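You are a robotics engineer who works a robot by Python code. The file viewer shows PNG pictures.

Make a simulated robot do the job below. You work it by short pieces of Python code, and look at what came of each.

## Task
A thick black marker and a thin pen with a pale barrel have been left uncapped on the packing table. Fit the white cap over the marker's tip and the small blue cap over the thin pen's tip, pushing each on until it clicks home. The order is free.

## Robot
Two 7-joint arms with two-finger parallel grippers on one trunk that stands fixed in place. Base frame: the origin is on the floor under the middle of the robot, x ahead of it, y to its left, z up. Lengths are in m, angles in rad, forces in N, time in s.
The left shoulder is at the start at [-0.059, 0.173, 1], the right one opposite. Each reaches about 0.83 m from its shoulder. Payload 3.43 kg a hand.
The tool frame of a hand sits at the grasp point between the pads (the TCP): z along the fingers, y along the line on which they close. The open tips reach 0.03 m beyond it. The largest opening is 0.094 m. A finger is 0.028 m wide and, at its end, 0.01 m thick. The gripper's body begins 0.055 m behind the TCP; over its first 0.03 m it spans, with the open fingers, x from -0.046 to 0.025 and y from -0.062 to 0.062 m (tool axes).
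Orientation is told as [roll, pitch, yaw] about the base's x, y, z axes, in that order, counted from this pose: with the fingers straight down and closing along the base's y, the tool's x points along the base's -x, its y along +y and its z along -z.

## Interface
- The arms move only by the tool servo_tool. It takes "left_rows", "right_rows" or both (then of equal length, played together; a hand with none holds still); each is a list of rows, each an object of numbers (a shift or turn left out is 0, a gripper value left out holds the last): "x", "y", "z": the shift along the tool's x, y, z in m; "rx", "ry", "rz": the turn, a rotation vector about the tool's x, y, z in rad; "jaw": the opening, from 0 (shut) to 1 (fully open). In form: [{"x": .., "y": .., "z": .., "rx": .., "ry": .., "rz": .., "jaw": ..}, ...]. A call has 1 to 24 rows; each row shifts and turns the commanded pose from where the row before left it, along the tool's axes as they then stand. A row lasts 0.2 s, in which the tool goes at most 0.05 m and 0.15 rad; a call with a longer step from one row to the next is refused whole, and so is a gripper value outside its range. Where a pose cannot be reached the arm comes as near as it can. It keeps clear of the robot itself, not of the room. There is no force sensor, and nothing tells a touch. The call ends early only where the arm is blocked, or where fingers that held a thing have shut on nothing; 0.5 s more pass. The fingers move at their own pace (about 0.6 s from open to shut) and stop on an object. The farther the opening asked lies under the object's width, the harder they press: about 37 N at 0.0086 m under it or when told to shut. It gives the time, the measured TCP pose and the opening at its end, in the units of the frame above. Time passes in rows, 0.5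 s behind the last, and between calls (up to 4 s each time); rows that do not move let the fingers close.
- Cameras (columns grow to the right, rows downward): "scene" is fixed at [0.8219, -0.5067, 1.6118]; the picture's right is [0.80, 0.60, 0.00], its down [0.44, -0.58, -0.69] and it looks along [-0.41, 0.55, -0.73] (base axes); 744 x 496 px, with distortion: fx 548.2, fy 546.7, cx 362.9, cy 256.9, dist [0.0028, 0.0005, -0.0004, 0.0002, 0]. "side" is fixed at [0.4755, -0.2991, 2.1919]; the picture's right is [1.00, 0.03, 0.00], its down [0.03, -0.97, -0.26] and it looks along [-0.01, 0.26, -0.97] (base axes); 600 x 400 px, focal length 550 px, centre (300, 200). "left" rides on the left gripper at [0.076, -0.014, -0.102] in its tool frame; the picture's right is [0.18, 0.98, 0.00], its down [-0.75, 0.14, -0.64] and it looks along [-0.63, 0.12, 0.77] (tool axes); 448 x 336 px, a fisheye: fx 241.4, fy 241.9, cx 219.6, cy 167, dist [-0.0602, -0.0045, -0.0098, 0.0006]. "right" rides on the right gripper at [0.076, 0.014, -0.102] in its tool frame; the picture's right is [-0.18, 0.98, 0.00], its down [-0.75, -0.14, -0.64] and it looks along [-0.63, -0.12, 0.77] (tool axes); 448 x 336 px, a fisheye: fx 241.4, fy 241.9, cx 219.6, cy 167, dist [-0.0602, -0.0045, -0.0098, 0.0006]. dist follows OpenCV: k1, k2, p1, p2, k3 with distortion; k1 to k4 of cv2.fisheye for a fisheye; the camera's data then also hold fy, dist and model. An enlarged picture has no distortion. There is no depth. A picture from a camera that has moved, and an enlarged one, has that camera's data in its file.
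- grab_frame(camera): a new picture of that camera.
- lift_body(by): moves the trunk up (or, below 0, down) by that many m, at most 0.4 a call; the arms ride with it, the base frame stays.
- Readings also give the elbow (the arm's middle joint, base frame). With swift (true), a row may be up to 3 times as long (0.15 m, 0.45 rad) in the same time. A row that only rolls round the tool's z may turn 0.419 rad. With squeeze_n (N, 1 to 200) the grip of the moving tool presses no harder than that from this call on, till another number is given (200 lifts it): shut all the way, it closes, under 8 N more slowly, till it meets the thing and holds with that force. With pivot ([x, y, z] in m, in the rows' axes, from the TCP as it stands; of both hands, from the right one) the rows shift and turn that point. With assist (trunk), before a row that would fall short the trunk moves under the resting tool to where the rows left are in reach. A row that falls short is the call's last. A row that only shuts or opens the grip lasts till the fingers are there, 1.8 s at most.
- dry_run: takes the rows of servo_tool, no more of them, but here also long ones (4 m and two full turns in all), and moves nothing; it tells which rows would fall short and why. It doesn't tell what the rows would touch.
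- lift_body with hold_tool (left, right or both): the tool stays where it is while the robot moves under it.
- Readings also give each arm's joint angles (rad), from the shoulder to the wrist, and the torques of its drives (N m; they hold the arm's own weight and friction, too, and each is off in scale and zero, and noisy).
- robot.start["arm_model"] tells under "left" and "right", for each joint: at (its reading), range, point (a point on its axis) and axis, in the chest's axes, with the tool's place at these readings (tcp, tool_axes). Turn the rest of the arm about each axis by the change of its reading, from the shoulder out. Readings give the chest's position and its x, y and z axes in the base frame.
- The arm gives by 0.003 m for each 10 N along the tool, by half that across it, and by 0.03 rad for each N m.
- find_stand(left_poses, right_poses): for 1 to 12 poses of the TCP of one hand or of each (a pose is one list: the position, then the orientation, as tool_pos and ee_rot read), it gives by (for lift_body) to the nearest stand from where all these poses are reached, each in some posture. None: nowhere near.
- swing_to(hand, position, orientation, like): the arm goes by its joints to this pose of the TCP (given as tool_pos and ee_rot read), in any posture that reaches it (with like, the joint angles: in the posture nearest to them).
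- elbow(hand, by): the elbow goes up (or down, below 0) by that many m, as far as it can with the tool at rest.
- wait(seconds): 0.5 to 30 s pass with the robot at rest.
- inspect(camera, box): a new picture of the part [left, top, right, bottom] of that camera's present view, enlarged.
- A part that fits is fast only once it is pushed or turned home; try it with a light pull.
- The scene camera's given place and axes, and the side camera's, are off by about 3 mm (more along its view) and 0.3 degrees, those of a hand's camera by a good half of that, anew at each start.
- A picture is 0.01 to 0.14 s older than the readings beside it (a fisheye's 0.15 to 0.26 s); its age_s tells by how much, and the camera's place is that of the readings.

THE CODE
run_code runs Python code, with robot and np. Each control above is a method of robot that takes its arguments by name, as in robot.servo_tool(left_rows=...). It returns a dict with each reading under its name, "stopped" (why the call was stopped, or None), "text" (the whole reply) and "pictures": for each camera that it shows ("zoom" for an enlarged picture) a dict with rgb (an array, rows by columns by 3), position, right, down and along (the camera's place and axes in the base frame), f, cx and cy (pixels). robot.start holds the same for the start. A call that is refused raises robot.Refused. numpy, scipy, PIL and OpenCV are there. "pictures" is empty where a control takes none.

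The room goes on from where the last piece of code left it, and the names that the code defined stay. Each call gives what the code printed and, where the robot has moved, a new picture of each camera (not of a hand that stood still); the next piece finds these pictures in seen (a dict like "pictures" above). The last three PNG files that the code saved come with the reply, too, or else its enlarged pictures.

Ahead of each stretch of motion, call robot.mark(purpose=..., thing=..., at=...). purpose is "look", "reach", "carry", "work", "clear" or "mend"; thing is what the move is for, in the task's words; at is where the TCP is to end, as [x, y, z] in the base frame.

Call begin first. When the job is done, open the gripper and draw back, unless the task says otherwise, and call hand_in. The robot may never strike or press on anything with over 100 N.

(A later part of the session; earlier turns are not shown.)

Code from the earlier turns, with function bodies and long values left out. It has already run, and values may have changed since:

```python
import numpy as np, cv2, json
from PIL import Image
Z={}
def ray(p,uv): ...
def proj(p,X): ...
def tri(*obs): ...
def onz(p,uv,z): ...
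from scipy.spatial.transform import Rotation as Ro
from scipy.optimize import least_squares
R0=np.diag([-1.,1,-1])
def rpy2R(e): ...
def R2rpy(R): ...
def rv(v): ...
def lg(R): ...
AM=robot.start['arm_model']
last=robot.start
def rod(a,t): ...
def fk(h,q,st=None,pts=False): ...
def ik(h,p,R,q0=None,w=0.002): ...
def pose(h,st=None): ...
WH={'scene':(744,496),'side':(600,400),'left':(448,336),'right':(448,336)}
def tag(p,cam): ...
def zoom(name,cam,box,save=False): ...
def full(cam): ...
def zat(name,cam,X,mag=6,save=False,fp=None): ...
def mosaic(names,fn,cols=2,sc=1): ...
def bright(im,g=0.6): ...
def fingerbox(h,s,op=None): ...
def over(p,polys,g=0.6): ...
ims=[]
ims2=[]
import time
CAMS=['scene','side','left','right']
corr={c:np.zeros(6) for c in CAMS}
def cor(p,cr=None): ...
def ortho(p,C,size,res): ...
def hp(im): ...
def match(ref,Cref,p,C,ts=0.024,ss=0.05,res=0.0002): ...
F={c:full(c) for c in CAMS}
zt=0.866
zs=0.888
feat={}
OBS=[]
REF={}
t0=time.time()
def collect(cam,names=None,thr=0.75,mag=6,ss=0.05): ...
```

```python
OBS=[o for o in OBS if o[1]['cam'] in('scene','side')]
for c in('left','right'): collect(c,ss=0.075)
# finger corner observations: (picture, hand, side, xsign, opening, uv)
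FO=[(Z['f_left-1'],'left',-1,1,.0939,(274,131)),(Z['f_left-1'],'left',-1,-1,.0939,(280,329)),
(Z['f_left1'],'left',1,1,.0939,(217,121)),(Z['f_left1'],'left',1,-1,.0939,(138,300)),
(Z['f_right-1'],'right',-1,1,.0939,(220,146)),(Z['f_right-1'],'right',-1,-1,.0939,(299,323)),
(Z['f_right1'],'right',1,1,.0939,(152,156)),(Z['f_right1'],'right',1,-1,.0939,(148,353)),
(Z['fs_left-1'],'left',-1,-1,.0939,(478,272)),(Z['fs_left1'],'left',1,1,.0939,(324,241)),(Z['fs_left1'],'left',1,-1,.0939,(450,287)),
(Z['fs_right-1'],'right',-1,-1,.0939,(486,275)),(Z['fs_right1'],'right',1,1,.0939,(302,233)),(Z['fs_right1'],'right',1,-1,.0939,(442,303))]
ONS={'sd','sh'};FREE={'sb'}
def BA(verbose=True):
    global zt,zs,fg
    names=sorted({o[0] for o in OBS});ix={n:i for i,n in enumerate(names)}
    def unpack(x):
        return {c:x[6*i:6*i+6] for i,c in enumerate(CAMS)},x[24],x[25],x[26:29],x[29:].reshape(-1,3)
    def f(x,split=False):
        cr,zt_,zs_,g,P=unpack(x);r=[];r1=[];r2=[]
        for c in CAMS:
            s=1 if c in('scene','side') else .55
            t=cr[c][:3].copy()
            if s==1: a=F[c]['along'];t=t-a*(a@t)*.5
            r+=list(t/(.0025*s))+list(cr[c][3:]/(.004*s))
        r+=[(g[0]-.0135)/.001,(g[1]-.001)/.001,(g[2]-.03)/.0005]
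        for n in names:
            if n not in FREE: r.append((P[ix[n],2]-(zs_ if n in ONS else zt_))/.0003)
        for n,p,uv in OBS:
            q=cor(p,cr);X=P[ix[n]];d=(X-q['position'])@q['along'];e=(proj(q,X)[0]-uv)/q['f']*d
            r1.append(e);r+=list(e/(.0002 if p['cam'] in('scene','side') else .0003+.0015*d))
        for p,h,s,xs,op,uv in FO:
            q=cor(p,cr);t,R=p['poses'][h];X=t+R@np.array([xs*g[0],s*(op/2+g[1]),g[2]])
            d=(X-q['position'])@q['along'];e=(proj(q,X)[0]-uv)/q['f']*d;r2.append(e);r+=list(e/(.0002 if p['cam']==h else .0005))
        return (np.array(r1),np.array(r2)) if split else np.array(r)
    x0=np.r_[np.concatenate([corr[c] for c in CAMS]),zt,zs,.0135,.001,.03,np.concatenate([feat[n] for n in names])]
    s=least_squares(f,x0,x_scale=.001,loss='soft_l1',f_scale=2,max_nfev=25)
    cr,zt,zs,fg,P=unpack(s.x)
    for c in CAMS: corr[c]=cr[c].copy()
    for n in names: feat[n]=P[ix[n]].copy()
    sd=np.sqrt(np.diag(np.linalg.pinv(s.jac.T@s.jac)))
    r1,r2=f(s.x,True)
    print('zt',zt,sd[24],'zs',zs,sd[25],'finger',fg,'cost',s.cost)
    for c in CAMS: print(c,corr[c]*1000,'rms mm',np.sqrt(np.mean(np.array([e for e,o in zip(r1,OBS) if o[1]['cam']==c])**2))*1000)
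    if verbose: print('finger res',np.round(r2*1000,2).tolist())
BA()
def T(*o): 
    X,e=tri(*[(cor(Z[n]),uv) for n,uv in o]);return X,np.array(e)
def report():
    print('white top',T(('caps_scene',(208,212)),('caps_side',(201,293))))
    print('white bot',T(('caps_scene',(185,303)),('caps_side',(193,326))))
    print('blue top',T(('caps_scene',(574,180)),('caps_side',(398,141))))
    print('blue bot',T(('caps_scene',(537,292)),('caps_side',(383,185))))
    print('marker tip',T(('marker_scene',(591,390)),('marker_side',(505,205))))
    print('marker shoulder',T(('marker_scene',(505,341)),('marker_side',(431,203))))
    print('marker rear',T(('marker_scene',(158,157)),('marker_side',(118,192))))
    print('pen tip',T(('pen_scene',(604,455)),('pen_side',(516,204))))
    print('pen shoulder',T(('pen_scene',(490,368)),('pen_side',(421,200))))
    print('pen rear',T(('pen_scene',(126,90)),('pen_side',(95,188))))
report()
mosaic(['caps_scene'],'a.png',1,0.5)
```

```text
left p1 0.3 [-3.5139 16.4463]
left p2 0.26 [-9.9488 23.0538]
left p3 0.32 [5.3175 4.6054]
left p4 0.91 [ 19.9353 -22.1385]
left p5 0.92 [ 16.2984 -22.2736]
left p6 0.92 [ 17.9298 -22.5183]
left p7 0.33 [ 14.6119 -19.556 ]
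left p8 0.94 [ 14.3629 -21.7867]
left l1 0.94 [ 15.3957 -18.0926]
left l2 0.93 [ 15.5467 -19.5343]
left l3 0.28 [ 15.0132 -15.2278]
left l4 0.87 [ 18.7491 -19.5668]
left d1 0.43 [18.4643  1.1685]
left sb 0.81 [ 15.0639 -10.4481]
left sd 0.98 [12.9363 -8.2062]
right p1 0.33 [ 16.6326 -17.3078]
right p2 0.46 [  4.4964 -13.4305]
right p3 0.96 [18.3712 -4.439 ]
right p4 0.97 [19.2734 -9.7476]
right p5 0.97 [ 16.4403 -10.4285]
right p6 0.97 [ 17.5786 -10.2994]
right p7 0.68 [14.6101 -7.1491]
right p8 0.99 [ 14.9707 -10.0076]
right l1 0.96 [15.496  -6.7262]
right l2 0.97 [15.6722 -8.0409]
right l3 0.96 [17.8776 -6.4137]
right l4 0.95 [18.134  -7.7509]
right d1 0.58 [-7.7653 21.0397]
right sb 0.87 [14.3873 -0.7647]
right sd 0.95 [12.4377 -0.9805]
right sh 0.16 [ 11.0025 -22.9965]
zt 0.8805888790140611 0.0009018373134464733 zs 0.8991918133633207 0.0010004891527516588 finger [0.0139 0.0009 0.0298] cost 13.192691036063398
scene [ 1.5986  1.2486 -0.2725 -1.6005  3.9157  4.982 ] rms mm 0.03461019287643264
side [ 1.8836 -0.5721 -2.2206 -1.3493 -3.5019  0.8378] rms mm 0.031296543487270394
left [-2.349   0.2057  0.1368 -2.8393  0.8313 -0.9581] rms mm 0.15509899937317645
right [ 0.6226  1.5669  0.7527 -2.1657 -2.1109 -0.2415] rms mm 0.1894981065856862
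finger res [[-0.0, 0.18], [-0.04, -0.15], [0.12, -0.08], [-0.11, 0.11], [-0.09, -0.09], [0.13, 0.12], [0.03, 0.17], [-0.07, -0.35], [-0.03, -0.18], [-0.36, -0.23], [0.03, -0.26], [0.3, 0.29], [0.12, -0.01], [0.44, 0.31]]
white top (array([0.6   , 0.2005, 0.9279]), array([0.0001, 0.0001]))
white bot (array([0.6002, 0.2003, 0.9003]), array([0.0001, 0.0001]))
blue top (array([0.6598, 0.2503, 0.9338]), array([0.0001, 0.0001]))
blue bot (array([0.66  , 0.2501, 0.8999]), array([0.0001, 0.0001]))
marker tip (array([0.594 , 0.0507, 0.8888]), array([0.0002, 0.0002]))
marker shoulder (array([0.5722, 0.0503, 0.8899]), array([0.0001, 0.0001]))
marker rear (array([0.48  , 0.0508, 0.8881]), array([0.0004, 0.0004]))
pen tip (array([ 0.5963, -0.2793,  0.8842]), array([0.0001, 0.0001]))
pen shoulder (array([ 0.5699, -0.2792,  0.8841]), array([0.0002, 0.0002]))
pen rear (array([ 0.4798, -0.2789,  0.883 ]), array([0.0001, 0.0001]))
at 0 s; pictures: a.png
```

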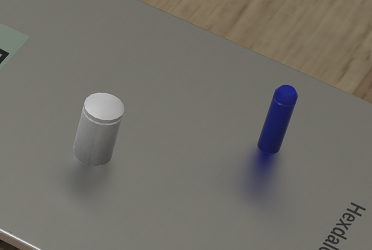

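```python
CMD={h:pose(h) for h in('left','right')}
def ss(t): t=np.clip(t,0,1);return t*t*(3-2*t)
def bez(P,t):
    P=[np.array(p,float) for p in P]
    while len(P)>1: P=[a*(1-t)+b*t for a,b in zip(P[:-1],P[1:])]
    return P[0]
def path(start,ctrl,R1,n,rw=(0,1),jaw=None,jw=(0,1)):
    p0,Ra=start;w=lg(Ra.T@R1);out=[]
    for i in range(1,n+1):
        t=i/n
        j=None if jaw is None else jaw[0]+(jaw[1]-jaw[0])*np.clip((t-jw[0])/(jw[1]-jw[0]),0,1)
        out.append((bez([p0]+list(ctrl),ss(t)),Ra@rv(w*ss((t-rw[0])/(rw[1]-rw[0]))),j))
    return out
def torows(start,P):
    p,R=start[:2];rows=[]
    for q,S,j in P:
        d=R.T@(q-p);w=lg(R.T@S)
        r=dict(zip(('x','y','z','rx','ry','rz'),map(float,np.r_[d,w])))
        if j is not None: r['jaw']=float(j)
        rows.append(r);p,R=q,S
    return rows
def mx(rows): return max(np.linalg.norm([r['x'],r['y'],r['z']]) for r in rows),max(np.linalg.norm([r['rx'],r['ry'],r['rz']]) for r in rows)
LOG=[]
def go(left=None,right=None,dry=False,**kw):
    global last
    a={}
    for h,P in(('left',left),('right',right)):
        if P: a[h+'_rows']=torows(CMD[h],P)
    if dry:
        print({k:np.round(mx(v),3) for k,v in a.items()});r=robot.dry_run(**a);print(r['text']);return r
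    r=robot.servo_tool(**a,**kw);last=r;LOG.append(r)
    print('stopped',r['stopped'],'clock',r['clock'],'chest',r['chest position'])
    for h,P in(('left',left),('right',right)):
        if P: CMD[h]=P[-1][:2]
        p,R=pose(h);print(h,p,r[h+'_ee_rot'],'err mm',(p-CMD[h][0])*1000,'mrad',lg(R@CMD[h][1].T)*1000,'open',r[h+'_opening'],'\n   q',r[h+'_joint angles'],'tau',r[h+'_joint torques'])
    if r['stopped']: print(r['text'])
    return r
def pen_grasp(x,y,phi,yaw=0,clear=0.001):
    R=rpy2R([0,-phi,yaw]);tipc=np.array([x,y,zt+clear+0.014*abs(np.sin(phi))])
    return tipc-R[:,2]*0.03,R
def cap_grasp(c,th,yaw,low=0.008,xe=0.009):
    R=rpy2R([0,-th,yaw]);X=np.array([c[0],c[1],zs+low+(0.014-xe)*np.sin(th)])
    return X-R@np.array([xe,0,0.03]),R
for phi in(0.1,0.15,0.2,0.25,0.3):
    g=pen_grasp(0.528,0.0505,phi);g2=pen_grasp(0.528,-0.279,phi-0.1)
    print(phi,robot.find_stand(right_poses=[list(g[0])+list(R2rpy(g[1])),list(g[0]-0.04*g[1][:,2])+list(R2rpy(g[1]))])['by'],phi-.1,robot.find_stand(right_poses=[list(g2[0])+list(R2rpy(g2[1]))])['by'])
gR=pen_grasp(0.528,0.0505,0.28);gL=cap_grasp([0.600,0.2004],0.7,-0.35)
print(gR[0],gL[0],ik('right',*gR),ik('left',*gL))
preR=gR[0]-0.04*gR[1][:,2];preL=gL[0]-0.045*gL[1][:,2]
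PR=path(CMD['right'],[preR-0.10*gR[1][:,2],preR],gR[1],15,rw=(0,.9),jaw=(1,.45),jw=(.1,.7))
PL=path(CMD['left'],[preL-0.12*gL[1][:,2],preL],gL[1],15,rw=(0,.9),jaw=(1,.45),jw=(.1,.7))
go(PL,PR,dry=True)
def frame_from(u_tool,u_base,zdir):
    u=np.array(u_tool,float);u/=np.linalg.norm(u);v=np.array([0,0,1.]);v=v-u*(u@v);v/=np.linalg.norm(v)
    U=np.array(u_base,float);U/=np.linalg.norm(U);V=np.array(zdir,float);V=V-U*(U@V);V/=np.linalg.norm(V)
    return np.c_[U,V,np.cross(U,V)]@np.c_[u,v,np.cross(u,v)].T
aR=gR[1].T@[1,0,0];sR=gR[1].T@(np.array([.5722,.0503,zt+.0081])-gR[0])
mL=gL[1].T@[0,0,-1];cL=gL[1].T@(np.array([.600,.2004,zs])-gL[0])
for el in(0.25,):
  for b in (0.5,0.8,1.0):
    for J in([0.52,0.06,1.0],[0.55,0.06,1.02]):
        a=np.array([0,np.cos(el),np.sin(el)]);zd=[np.cos(b),0,-np.sin(b)]
        RR=frame_from(aR,a,zd);RL=frame_from(mL,-a,zd);pR=J-RR@sR;pL=J-RL@cL
        print(el,b,J,'rot',np.linalg.norm(lg(RR@gR[1].T)).round(2),np.linalg.norm(lg(RL@gL[1].T)).round(2),ik('right',pR,RR,ik('right',*gR)[0])[0].round(2),ik('left',pL,RL,ik('left',*gL)[0])[0].round(2),robot.find_stand(right_poses=[list(pR)+list(R2rpy(RR))],left_poses=[list(pL)+list(R2rpy(RL))])['by'])
p=zoom('lh_side','side',[140,30,260,110],True)
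```

```text
0.1 None 0.0 None
0.15 None 0.04999999999999999 None
0.2 None 0.1 0.0
0.25 0.0 0.15 0.0
0.3 0.0 0.19999999999999998 0.0
[0.5197 0.0505 0.9143] [0.5883 0.2047 0.9392] (array([-0.4872,  0.9215,  0.0334,  0.9986, -0.6036,  1.0644,  0.6855]), np.float64(1.5171036145136891e-05)) (array([ 0.2146,  0.6089,  0.3055,  1.2989, -0.3743,  0.4821, -0.2866]), np.float64(4.0227434759976175e-05))
{'left_rows': array([0.034, 0.086]), 'right_rows': array([0.037, 0.031])}
every row is in reach
0.25 0.5 [0.52, 0.06, 1.0] rot 1.74 1.53 [-1.14  0.65 -1.02  1.97 -0.47 -0.55 -0.67] [0.54 0.44 0.73 1.67 0.57 0.4  0.28] 0.0
0.25 0.5 [0.55, 0.06, 1.02] rot 1.74 1.53 [-1.05  0.63 -0.93  1.83 -0.56 -0.44 -0.61] [0.4  0.48 0.6  1.5  0.48 0.49 0.41] 0.0
0.25 0.8 [0.52, 0.06, 1.0] rot 1.64 1.68 [-0.16  0.41  0.25  1.77 -1.24  0.13 -0.28] [0.21 0.41 0.36 1.51 0.38 0.63 0.78] 0.0
0.25 0.8 [0.55, 0.06, 1.02] rot 1.64 1.68 [ 0.01  0.49  0.5   1.61 -1.04  0.28 -0.57] [0.15 0.49 0.34 1.31 0.29 0.74 0.89] 0.0
0.25 1.0 [0.52, 0.06, 1.0] rot 1.6 1.8 [ 0.17  0.54  0.73  1.58 -0.8   0.5  -0.81] [0.1  0.46 0.26 1.36 0.26 0.82 1.07] 0.0
0.25 1.0 [0.55, 0.06, 1.02] rot 1.6 1.8 [ 0.12  0.61  0.73  1.39 -0.74  0.61 -0.92] [0.06 0.56 0.26 1.13 0.19 0.94 1.15] 0.0
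at 0 s; pictures: scene, side, lh_side.png
```

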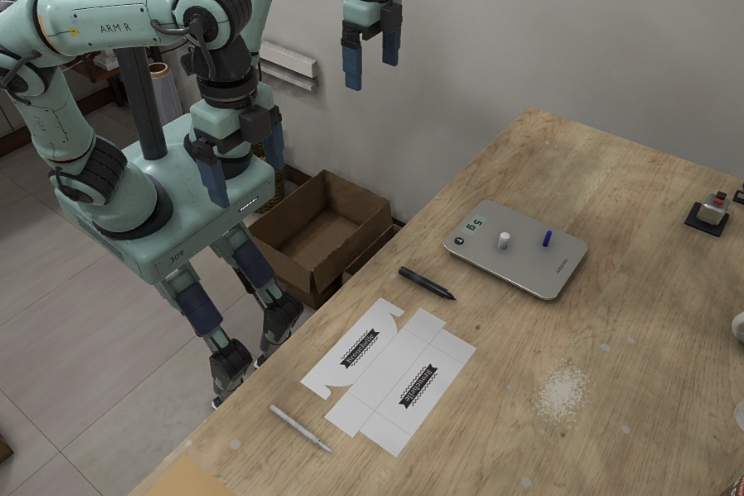

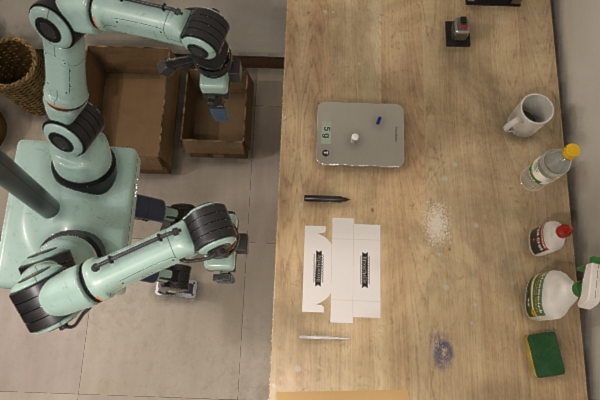

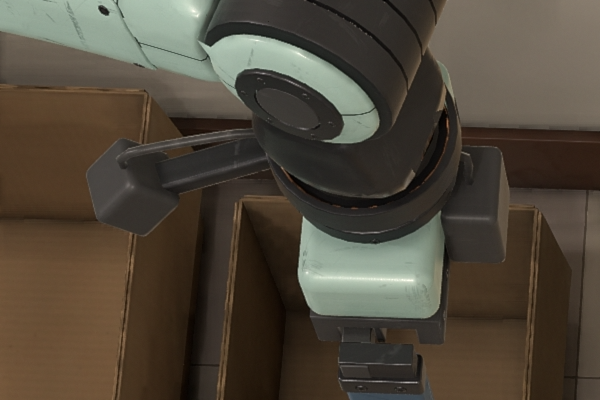

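```python
for n,X in dict(w=[.6,.2004,.914],b=[.66,.2502,.917]).items():
    for c in('scene','side'): zat(n+'cap_'+c,c,X,mag=14,fp=cor(F[c]))
robot.mark(purpose='reach',thing='thick black marker (right hand) and white cap (left hand)',at=[float(v) for v in gR[0]])
r=go(PL,PR)
p=zat('mk_r','right',[0.53,0.0505,0.888],mag=2.4,save=True)
p=zat('wc_l','left',[0.6,0.2004,0.914],mag=4,save=True)
```

```text
stopped None clock 3.6 chest [-0.0879, -0.0004, 1.004]
left [0.5609 0.2147 0.9721] [-0.001, -0.694, -0.354] err mm [-0.1792  0.0928 -1.474 ] mrad [ 1.3489  5.8965 -4.6419] open 0.0421 
   q [0.079, 0.471, 0.079, 1.398, -0.087, 0.49, -0.482] tau [-4.57, -16.85, 3.0, -5.82, 0.23, -0.65, 0.02]
right [0.508  0.0497 0.9529] [0.003, -0.28, -0.003] err mm [-0.6551 -0.8     0.1683] mrad [ 2.8832 -0.0043 -2.1709] open 0.0421 
   q [-0.504, 0.855, 0.065, 1.011, -0.614, 1.134, 0.695] tau [-6.59, -15.73, 2.62, -5.78, -0.15, -0.27, -0.02]
at 4 s; pictures: scene, right, left, side, mk_r.png, wc_l.png
```

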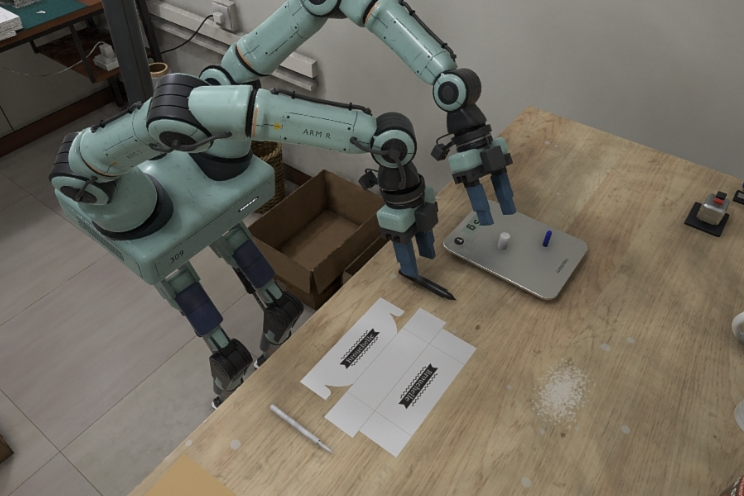

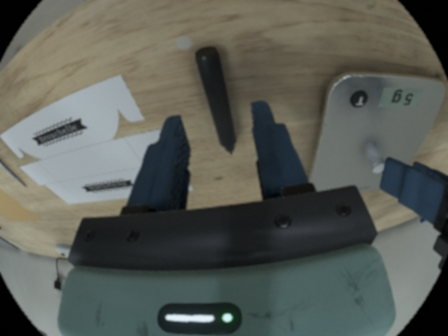

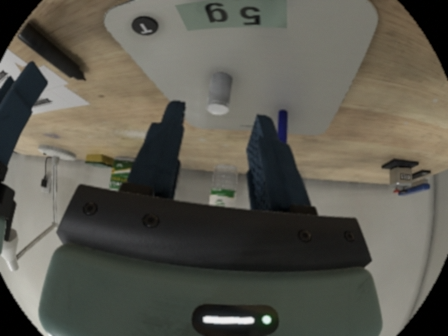

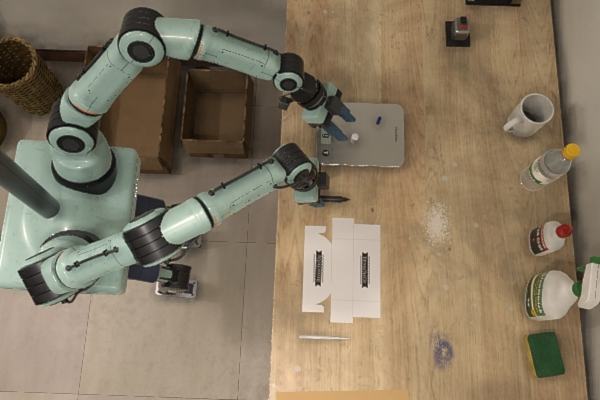

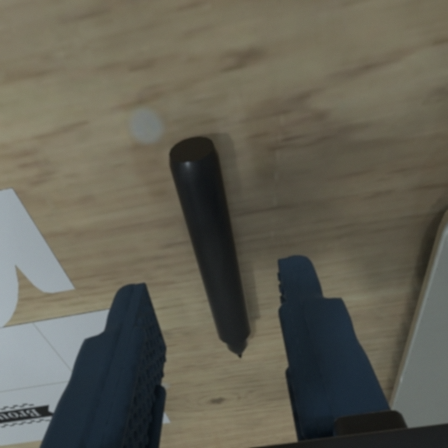

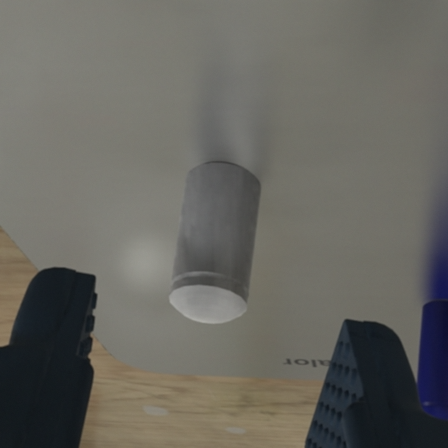

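```python
for c in('left','right'): collect(c,ss=0.036,thr=.7)
def fingerpad(h,s,st=None):
    p,R=pose(h);op=last[h+'_opening']
    return np.array([p+R@np.array([x*fg[0],s*(op/2+fg[1]),z]) for x,z in((1,fg[2]),(-1,fg[2]),(-1,0.01),(1,0.01))])
def cyl(p,A,B,r,r2=None):
    A=np.array(A,float);B=np.array(B,float);r2=r if r2 is None else r2
    a=(B-A)/np.linalg.norm(B-A);v=p['position']-A;v=v-a*(a@v);D=np.linalg.norm(v);v/=D;u=np.cross(a,v)
    t=np.linspace(0,2*np.pi,40)[:,None];c=np.cos(t)*u+np.sin(t)*v;k=r/D
    return [A+r*c,B+r2*c]+[np.array([A+r*(s*u*np.sqrt(1-k*k)+k*v),B+r2*(s*u*np.sqrt(1-k*k)+k*v)]) for s in(-1,1)]
ims=[]
for h in('left','right'):
    for c in('scene','side'):
        B=[fingerpad(h,s) for s in(-1,1)]
        p=zat(f'g1_{h}_{c}',c,np.mean(B,(0,1)),mag=10,fp=cor(F[c]));ims.append(over(cor(p),B))
mosaic(ims,'a.png')
p=cor(Z['wc_l']);i1=over(p,cyl(p,[.6001,.2004,zs],[.6001,.2004,.928],.0085)+[fingerpad('left',s) for s in(-1,1)])
p=cor(Z['mk_r']);i2=over(p,cyl(p,[.480,.0507,zt+.0081],[.5722,.0504,zt+.0081],.0081)+[fingerpad('right',s) for s in(-1,1)])
mosaic([i1,i2],'b.png',sc=1.6)
```

```text
left p1 0.46 [ 2.7357 -4.5188]
left p2 0.83 [ 3.057  -4.3023]
left p3 0.9 [ 4.0182 -4.3316]
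left p4 0.1 [4.6911 2.3348]
left l3 0.8 [ 3.9333 -4.7622]
left l4 0.34 [4.2911 0.9234]
left salt 0.23 [ 1.0314 -3.7003]
left sb 0.64 [ 1.5473 -2.1238]
left sh 0.25 [ 3.7543 -1.183 ]
right p1 0.19 [-0.8443  5.7355]
right p2 0 None
right p3 0.36 [-0.3174  0.9153]
right p4 0.9 [-0.8799  1.7826]
right p6 0.93 [-0.9371  2.0568]
right p7 0.97 [-0.4641  0.635 ]
right l1 0.99 [-0.6332  1.3599]
right l2 0.96 [-0.5882  1.5886]
right l3 0.93 [-0.4931  1.0875]
right l4 0.96 [-0.7436  1.3393]
right d1 0.67 [ 0.0734 -1.3006]
right sb 0.86 [-0.9863  0.2947]
right sd 0.94 [-0.9499  0.1688]
right sh 0.2 [-0.6652  0.8791]
at 4 s; pictures: a.png, b.png
```

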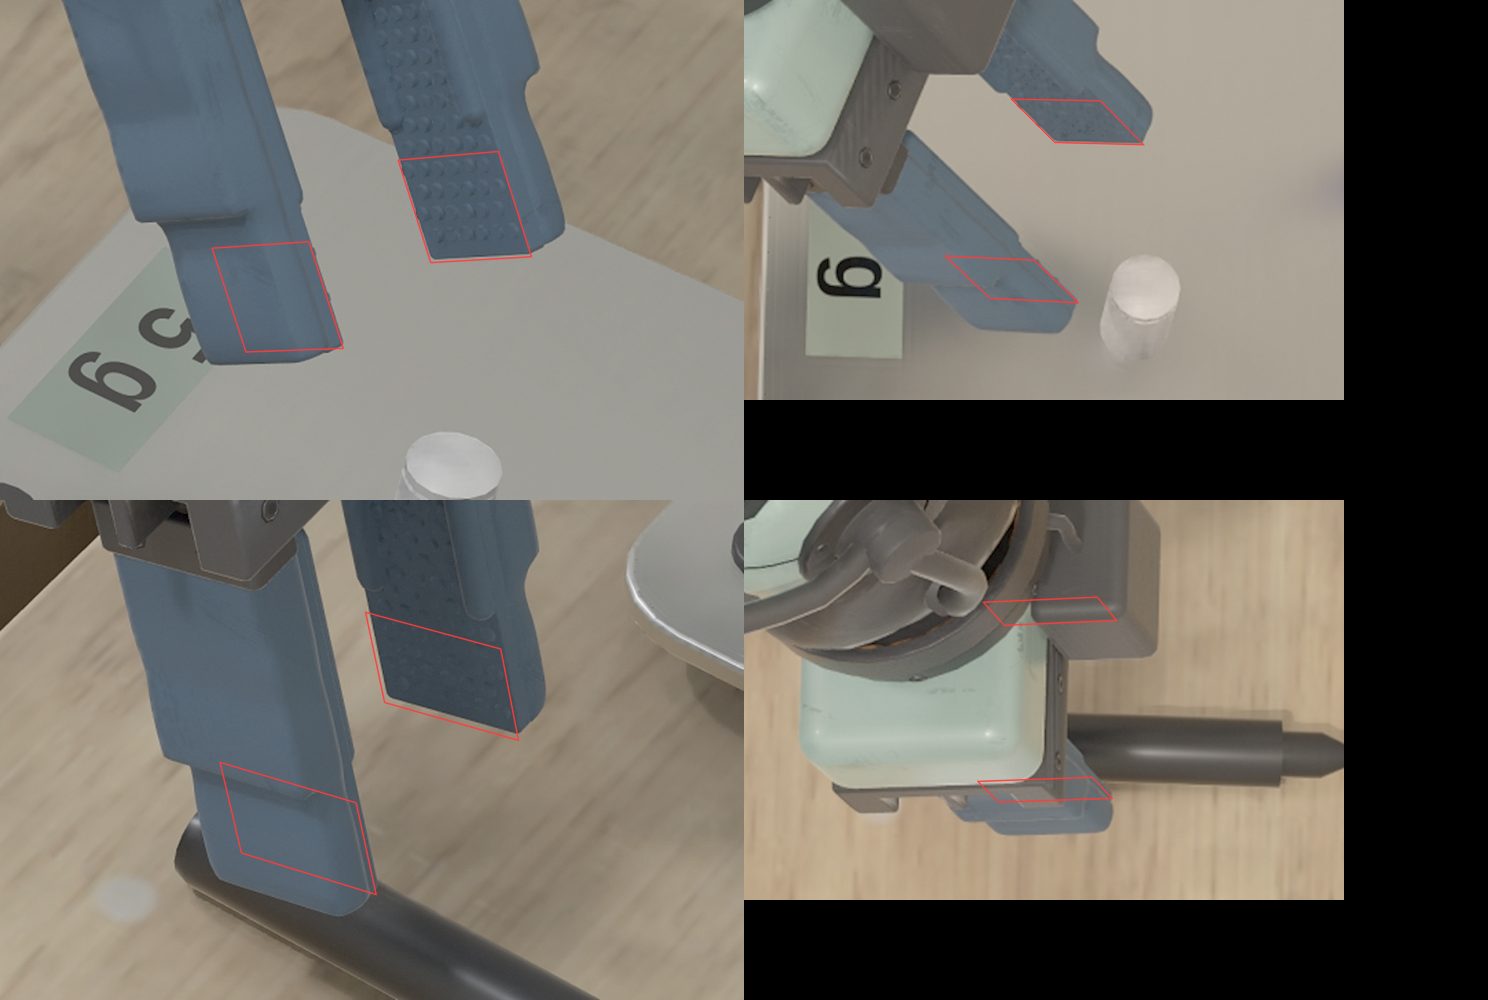

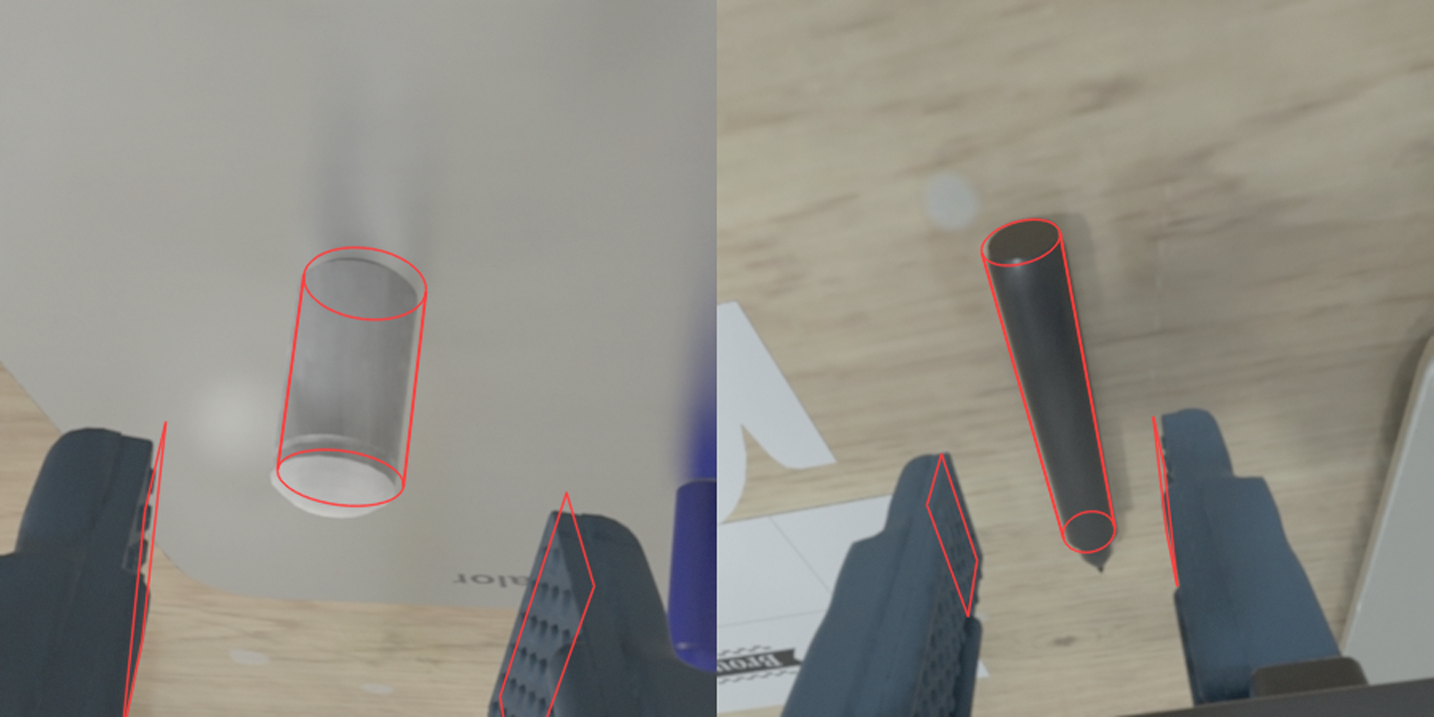

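```python
def intool(p,h):
    t,R=p['poses'][h];C=np.c_[p['right'],p['down'],p['along']]
    return R.T@(p['position']-t)*1000,lg(R.T@C)*1000
for n,h in(('f_left1','left'),('wc_l','left'),('f_right1','right'),('mk_r','right')): print(n,intool(Z[n],h))
print(intool(tag(seen['left'],'left'),'left'),intool(tag(seen['right'],'right'),'right'))
print(r['pictures'].keys())
g=robot.grab_frame(camera='left');print({k:v for k,v in g.items() if k!='pictures'})
print(fk('left',last['left_joint angles'])[0],fk('right',last['right_joint angles'])[0])
print(r['text'])
```

```text
f_left1 (array([  78. ,  -13.8, -101. ]), array([-579.8431, -481.344 , 1326.287 ]))
wc_l (array([  76.2691,  -15.2892, -101.5636]), array([-582.8997, -480.8002, 1324.2305]))
f_right1 (array([  75.8102,   12.4241, -102.2759]), array([-505.2056, -608.3891, 1675.1246]))
mk_r (array([  76.377 ,   14.3016, -102.1444]), array([-506.1771, -611.3915, 1676.4231]))
(array([  76.2691,  -15.2892, -101.5636]), array([-582.8997, -480.8002, 1324.2305])) (array([  76.377 ,   14.3016, -102.1444]), array([-506.1771, -611.3915, 1676.4231]))
dict_keys([])
{'stopped': None, 'text': 'taken', 'taken': ''}
[0.5616 0.2134 0.9721] [0.5085 0.0498 0.9525]
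clock: 3.6
left_tool_pos: [0.5609, 0.2147, 0.9721]
left_ee_rot: [-0.001, -0.694, -0.354]
left_opening: 0.0421
left_joint angles: [0.079, 0.471, 0.079, 1.398, -0.087, 0.49, -0.482]
left_joint torques: [-4.57, -16.85, 3.0, -5.82, 0.23, -0.65, 0.02]
left_elbow: [0.1522, 0.2767, 1.2206]
right_tool_pos: [0.508, 0.0497, 0.9529]
right_ee_rot: [0.003, -0.28, -0.003]
right_opening: 0.0421
right_joint angles: [-0.504, 0.855, 0.065, 1.011, -0.614, 1.134, 0.695]
right_joint torques: [-6.59, -15.73, 2.62, -5.78, -0.15, -0.27, -0.02]
right_elbow: [0.2027, -0.1154, 1.1834]
left joints allow a turn about the tool's z of: [3.142, -4.189]
right joints allow a turn about the tool's z of: [2.967, -3.84]
trunk travel left (down, up): [-0.277, 0.058]
chest position: [-0.0879, -0.0004, 1.004]
chest axes: [[0.9893, 0.0, -0.1456], [0.0, 1.0, 0.0], [0.1456, 0.0, 0.9893]]
at 4 s; pictures: none, as the robot has not moved
```

```python
STOPS={}
def key(p,h): return (h,)+tuple(np.round(p['poses'][h][0],4))
def camT(p): 
    U,_,V=np.linalg.svd(np.c_[p['right'],p['down'],p['along']]);return np.array(p['position']),U@V
C0={}
for h,n in(('left','f_left1'),('right','f_right1')):
    t,R=Z[n]['poses'][h];c,C=camT(Z[n]);C0[h]=(R.T@(c-t),R.T@C)
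DT={}
def tpose(p,h,dt=None):
    d=(DT if dt is None else dt).get(key(p,h),np.zeros(6));t,R=p['poses'][h];return t+d[:3],rv(d[3:])@R
def cor(p,cr=None,dt=None):
    c=(cr or corr)[p['cam']];q=dict(p)
    if p['cam'] in('left','right'):
        t,R=tpose(p,p['cam'],dt);c0,Cr=C0[p['cam']]
        q['position']=t+R@(c0+c[:3]);C=R@rv(c[3:])@Cr
    else:
        q['position']=F[p['cam']]['position']+c[:3];C=rv(c[3:])@np.c_[F[p['cam']]['right'],F[p['cam']]['down'],F[p['cam']]['along']]
    q['right'],q['down'],q['along']=C.T
    return q
def now(h): return tpose({'poses':{h:pose(h)}},h)
CG={h:np.zeros(6) for h in('left','right')}
def BA(verbose=True):
    global zt,zs,fg
    names=sorted({o[0] for o in OBS});ix={n:i for i,n in enumerate(names)}
    ks={};given={}
    for p in [o[1] for o in OBS]+[o[0] for o in FO]:
        if p['cam'] in('left','right'): ks[key(p,p['cam'])]=1;given[key(p,p['cam'])]=(p,camT(p))
    for o in FO: ks[key(o[0],o[1])]=1
    ks=list(ks);n0=41+6*len(ks)
    def unpack(x):
        return {c:x[6*i:6*i+6] for i,c in enumerate(CAMS)},x[24],x[25],x[26:29],{'left':x[29:35],'right':x[35:41]},{k:x[41+6*i:47+6*i] for i,k in enumerate(ks)},x[n0:].reshape(-1,3)
    ck=lambda p:(key(p,p['cam']) if p['cam'] in('left','right') else p['cam'])
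    okeys=[ck(o[1]) for o in OBS];fkeys=[ck(o[0]) for o in FO];reps=dict(zip(okeys+fkeys,[o[1] for o in OBS]+[o[0] for o in FO]))
    def f(x,split=False):
        cr,zt_,zs_,g,cg,dt,P=unpack(x);r=[];r1=[];r2=[];r3=[]
        for c in('scene','side'):
            t=cr[c][:3].copy();a=F[c]['along'];t=t-a*(a@t)*.5
            r+=list(t/.0025)+list(cr[c][3:]/.004)
        for h in('left','right'):
            d=cr[h]-cg[h];r+=list(d[:3]/.0013)+list(d[3:]/.0022)
        for k in ks: r+=list(dt[k][:3]/.0006)+list(dt[k][3:]/.0012)
        for k,(p,(c,C)) in given.items():
            h=k[0];t,R=tpose(p,h,dt);e=np.r_[t+R@(C0[h][0]+cg[h][:3])-c,lg(R@rv(cg[h][3:])@C0[h][1]@C.T)]
            r3.append(e);r+=list(e[:3]/.0006)+list(e[3:]/.0015)
        r+=[(g[0]-.0135)/.001,(g[1]-.001)/.001,(g[2]-.03)/.0005]
        for n in names:
            if n not in FREE: r.append((P[ix[n],2]-(zs_ if n in ONS else zt_))/.0003)
        Q={k:cor(p,cr,dt) for k,p in reps.items()}
        def err(q,p,X,uv):
            X=X-q['position'];d=X@q['along'];return np.array([X@q['right']-(uv[0]-p['cx'])/p['f']*d,X@q['down']-(uv[1]-p['cy'])/p['f']*d]),d
        for (n,p,uv),k in zip(OBS,okeys):
            e,d=err(Q[k],p,P[ix[n]],uv);r1.append(e);r+=list(e/(.00012 if p['cam'] in('scene','side') else .0001+.0006*d))
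        for (p,h,s,xs,op,uv),k in zip(FO,fkeys):
            t,R=tpose(p,h,dt);e,d=err(Q[k],p,t+R@np.array([xs*g[0],s*(op/2+g[1]),g[2]]),uv);r2.append(e);r+=list(e/(.0002 if p['cam']==h else .0003))
        return (np.array(r1),np.array(r2),np.array(r3)) if split else np.array(r)
    x0=np.r_[np.concatenate([corr[c] for c in CAMS]),zt,zs,fg,CG['left'],CG['right'],np.concatenate([DT.get(k,np.zeros(6)) for k in ks]),np.concatenate([feat[n] for n in names])]
    s=least_squares(f,x0,x_scale=.001,loss='soft_l1',f_scale=2,max_nfev=20)
    cr,zt,zs,fg,cg,dt,P=unpack(s.x)
    for c in CAMS: corr[c]=cr[c].copy()
    CG.update(cg);DT.update(dt)
    for n in names: feat[n]=P[ix[n]].copy()
    sd=np.sqrt(np.diag(np.linalg.pinv(s.jac.T@s.jac)));r1,r2,r3=f(s.x,True)
    print('zt',round(zt,5),sd[24].round(5),'zs',round(zs,5),'finger',fg,'cost',s.cost)
    for c in CAMS: print(c,corr[c]*1000,'rms mm',np.sqrt(np.mean(np.array([e for e,o in zip(r1,OBS) if o[1]['cam']==c])**2))*1000)
    if verbose:
        print('finger res',np.round(r2*1000,2).tolist());print('given cam res',np.round(r3*1000,2))
        for k in ks: print(k[0],np.round(DT[k]*1000,2))
op=.0421
FO+=[(Z['g1_left_scene'],'left',-1,-1,op,(343,346)),(Z['g1_left_scene'],'left',1,1,op,(432,260)),(Z['g1_left_scene'],'left',1,-1,op,(531,254)),
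(Z['g1_left_side'],'left',1,-1,op,(398,144)),(Z['g1_left_side'],'left',1,1,op,(311,142)),(Z['g1_left_side'],'left',-1,-1,op,(333,302)),
(Z['g1_right_scene'],'right',1,1,op,(386,196)),(Z['g1_right_scene'],'right',1,-1,op,(519,234)),(Z['g1_right_scene'],'right',-1,-1,op,(377,388)),
(Z['wc_l'],'left',-1,1,op,(96,275)),(Z['wc_l'],'left',1,1,op,(345,318)),(Z['mk_r'],'right',-1,1,op,(145,282.5)),(Z['mk_r'],'right',1,1,op,(278,259.5))]
BA();report()
p=cor(Z['wc_l']);i1=over(p,cyl(p,[.6001,.2004,zs],[.6001,.2004,.928],.0085)+[[now('left')[0]+now('left')[1]@(pose('left')[1].T@(x-pose('left')[0])) for x in fingerpad('left',s)] for s in(-1,1)])
mosaic([i1],'b.png',1,sc=1.6)
```

```text
zt 0.88036 0.00058 zs 0.89857 finger [0.0138 0.0009 0.0298] cost 22.73611793173449
scene [ 2.5845  1.3191  1.7358 -3.6127  3.8602  5.6883] rms mm 0.02368632731638291
side [ 1.8783 -1.0084 -0.7064 -1.8622 -3.6736  1.2261] rms mm 0.024642289654049184
left [-2.4021  0.4083  0.1845 -1.3694  0.3466 -1.2013] rms mm 0.12290180628817113
right [ 0.6013  1.7878  0.9684 -1.057  -2.7826  0.6658] rms mm 0.06888421995688804
finger res [[0.01, 0.14], [-0.03, -0.33], [0.11, -0.04], [-0.08, 0.03], [-0.11, 0.01], [0.1, 0.1], [0.03, 0.23], [-0.06, -0.39], [0.06, -0.01], [-0.17, -0.0], [0.03, -0.07], [0.16, 0.1], [-0.07, -0.21], [0.09, 0.05], [0.03, -0.06], [-0.2, -0.03], [-0.04, 0.01], [0.21, 0.01], [-0.08, -0.06], [0.2, -0.09], [0.16, 0.07], [0.1, -0.0], [0.07, -0.07], [-0.07, 0.04], [0.04, 0.1], [-0.03, -0.07], [-0.07, -0.1]]
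given cam res [[ 0.81 -0.3  -0.04  0.51 -0.31  0.82]
 [-0.41  0.44 -0.02  0.52 -0.97 -0.32]
 [-0.08  0.62 -0.38  0.46  0.62 -0.88]
 [ 0.32 -0.3   0.02 -0.06  0.33  0.36]]
left [-0.35  0.18 -0.6  -0.57  0.25 -0.37]
right [-0.28 -0.63  0.5   0.67  0.45  0.43]
left [ 0.03 -0.34  0.08 -0.11 -0.39  0.44]
right [-0.15  0.28  0.39 -0.27 -0.55 -1.08]
white top (array([0.6002, 0.2001, 0.9274]), array([0.0001, 0.0001]))
white bot (array([0.6004, 0.1999, 0.8997]), array([0.0002, 0.0002]))
blue top (array([0.66  , 0.2501, 0.9332]), array([0.0001, 0.0001]))
blue bot (array([0.6602, 0.2498, 0.8992]), array([0.0001, 0.0001]))
marker tip (array([0.5942, 0.0501, 0.8884]), array([0.0001, 0.0001]))
marker shoulder (array([0.5724, 0.0497, 0.8896]), array([0.0001, 0.0001]))
marker rear (array([0.4801, 0.0501, 0.8878]), array([0.0004, 0.0004]))
pen tip (array([ 0.5966, -0.2804,  0.8841]), array([0.0001, 0.0001]))
pen shoulder (array([ 0.5703, -0.2803,  0.884 ]), array([0.0002, 0.0002]))
pen rear (array([ 0.48  , -0.2801,  0.8831]), array([0.0001, 0.0001]))
at 4 s; pictures: b.png
```

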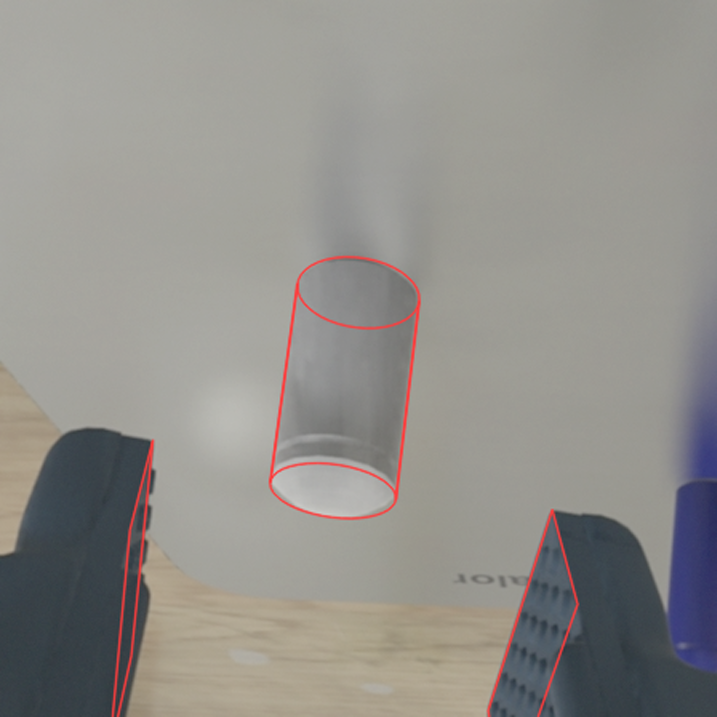

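```python
for h in('left','right'): CMD[h]=now(h)
gR=pen_grasp(0.530,0.050,0.27,clear=0.0012);gL=cap_grasp([0.6002,0.200],0.7,-0.35,low=0.008,xe=0.008)
def hold(P,n=1,jaw=None): return [(P[-1][0],P[-1][1],jaw)]*n
PR=path(CMD['right'],[gR[0]],gR[1],6,jaw=(.45,.33));PL=path(CMD['left'],[gL[0]],gL[1],6,jaw=(.45,.33))
PR+=hold(PR,1)+hold(PR,1,0);PL+=hold(PL,1)+hold(PL,1,0)
d=go(PL,PR,dry=True)
if 'every row is in reach' in d['text']:
    r=go(PL,PR,squeeze_n=35)
    zat('g2_r_scene','scene',[0.54,0.05,0.895],mag=8,fp=cor(F['scene']));zat('g2_l_scene','scene',[0.6,0.2,0.915],mag=12,fp=cor(F['scene']))
    zat('g2_l','left',[0.6,0.2,0.91],mag=4);zat('g2_r','right',[0.52,0.05,0.888],mag=2.4)
    mosaic([bright(Z[n]['rgb']) for n in('g2_r_scene','g2_l_scene','g2_r','g2_l')],'a.png')
```

```text
{'left_rows': array([0.011, 0.002]), 'right_rows': array([0.01 , 0.003])}
every row is in reach
stopped None clock 5.8 chest [-0.0879, -0.0004, 1.0039]
left [0.5873 0.2041 0.9387] [0.001, -0.706, -0.345] err mm [-0.493  -0.4289  0.1687] mrad [-1.326  -5.9012  5.6465] open 0.0159 
   q [0.068, 0.592, 0.068, 1.309, -0.094, 0.445, -0.471] tau [-5.03, -17.6, 2.92, -6.07, 0.2, -0.65, 0.03]
right [0.5235 0.0504 0.9128] [-0.004, -0.272, 0.009] err mm [ 1.5019  0.4    -1.4112] mrad [-3.845  -2.0173  7.9292] open 0.0158 
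   q [-0.471, 0.944, 0.058, 0.956, -0.614, 1.094, 0.667] tau [-6.97, -15.82, 2.63, -6.21, -0.15, -0.18, 0.0]
at 6 s; pictures: scene, right, left, side, a.png
```

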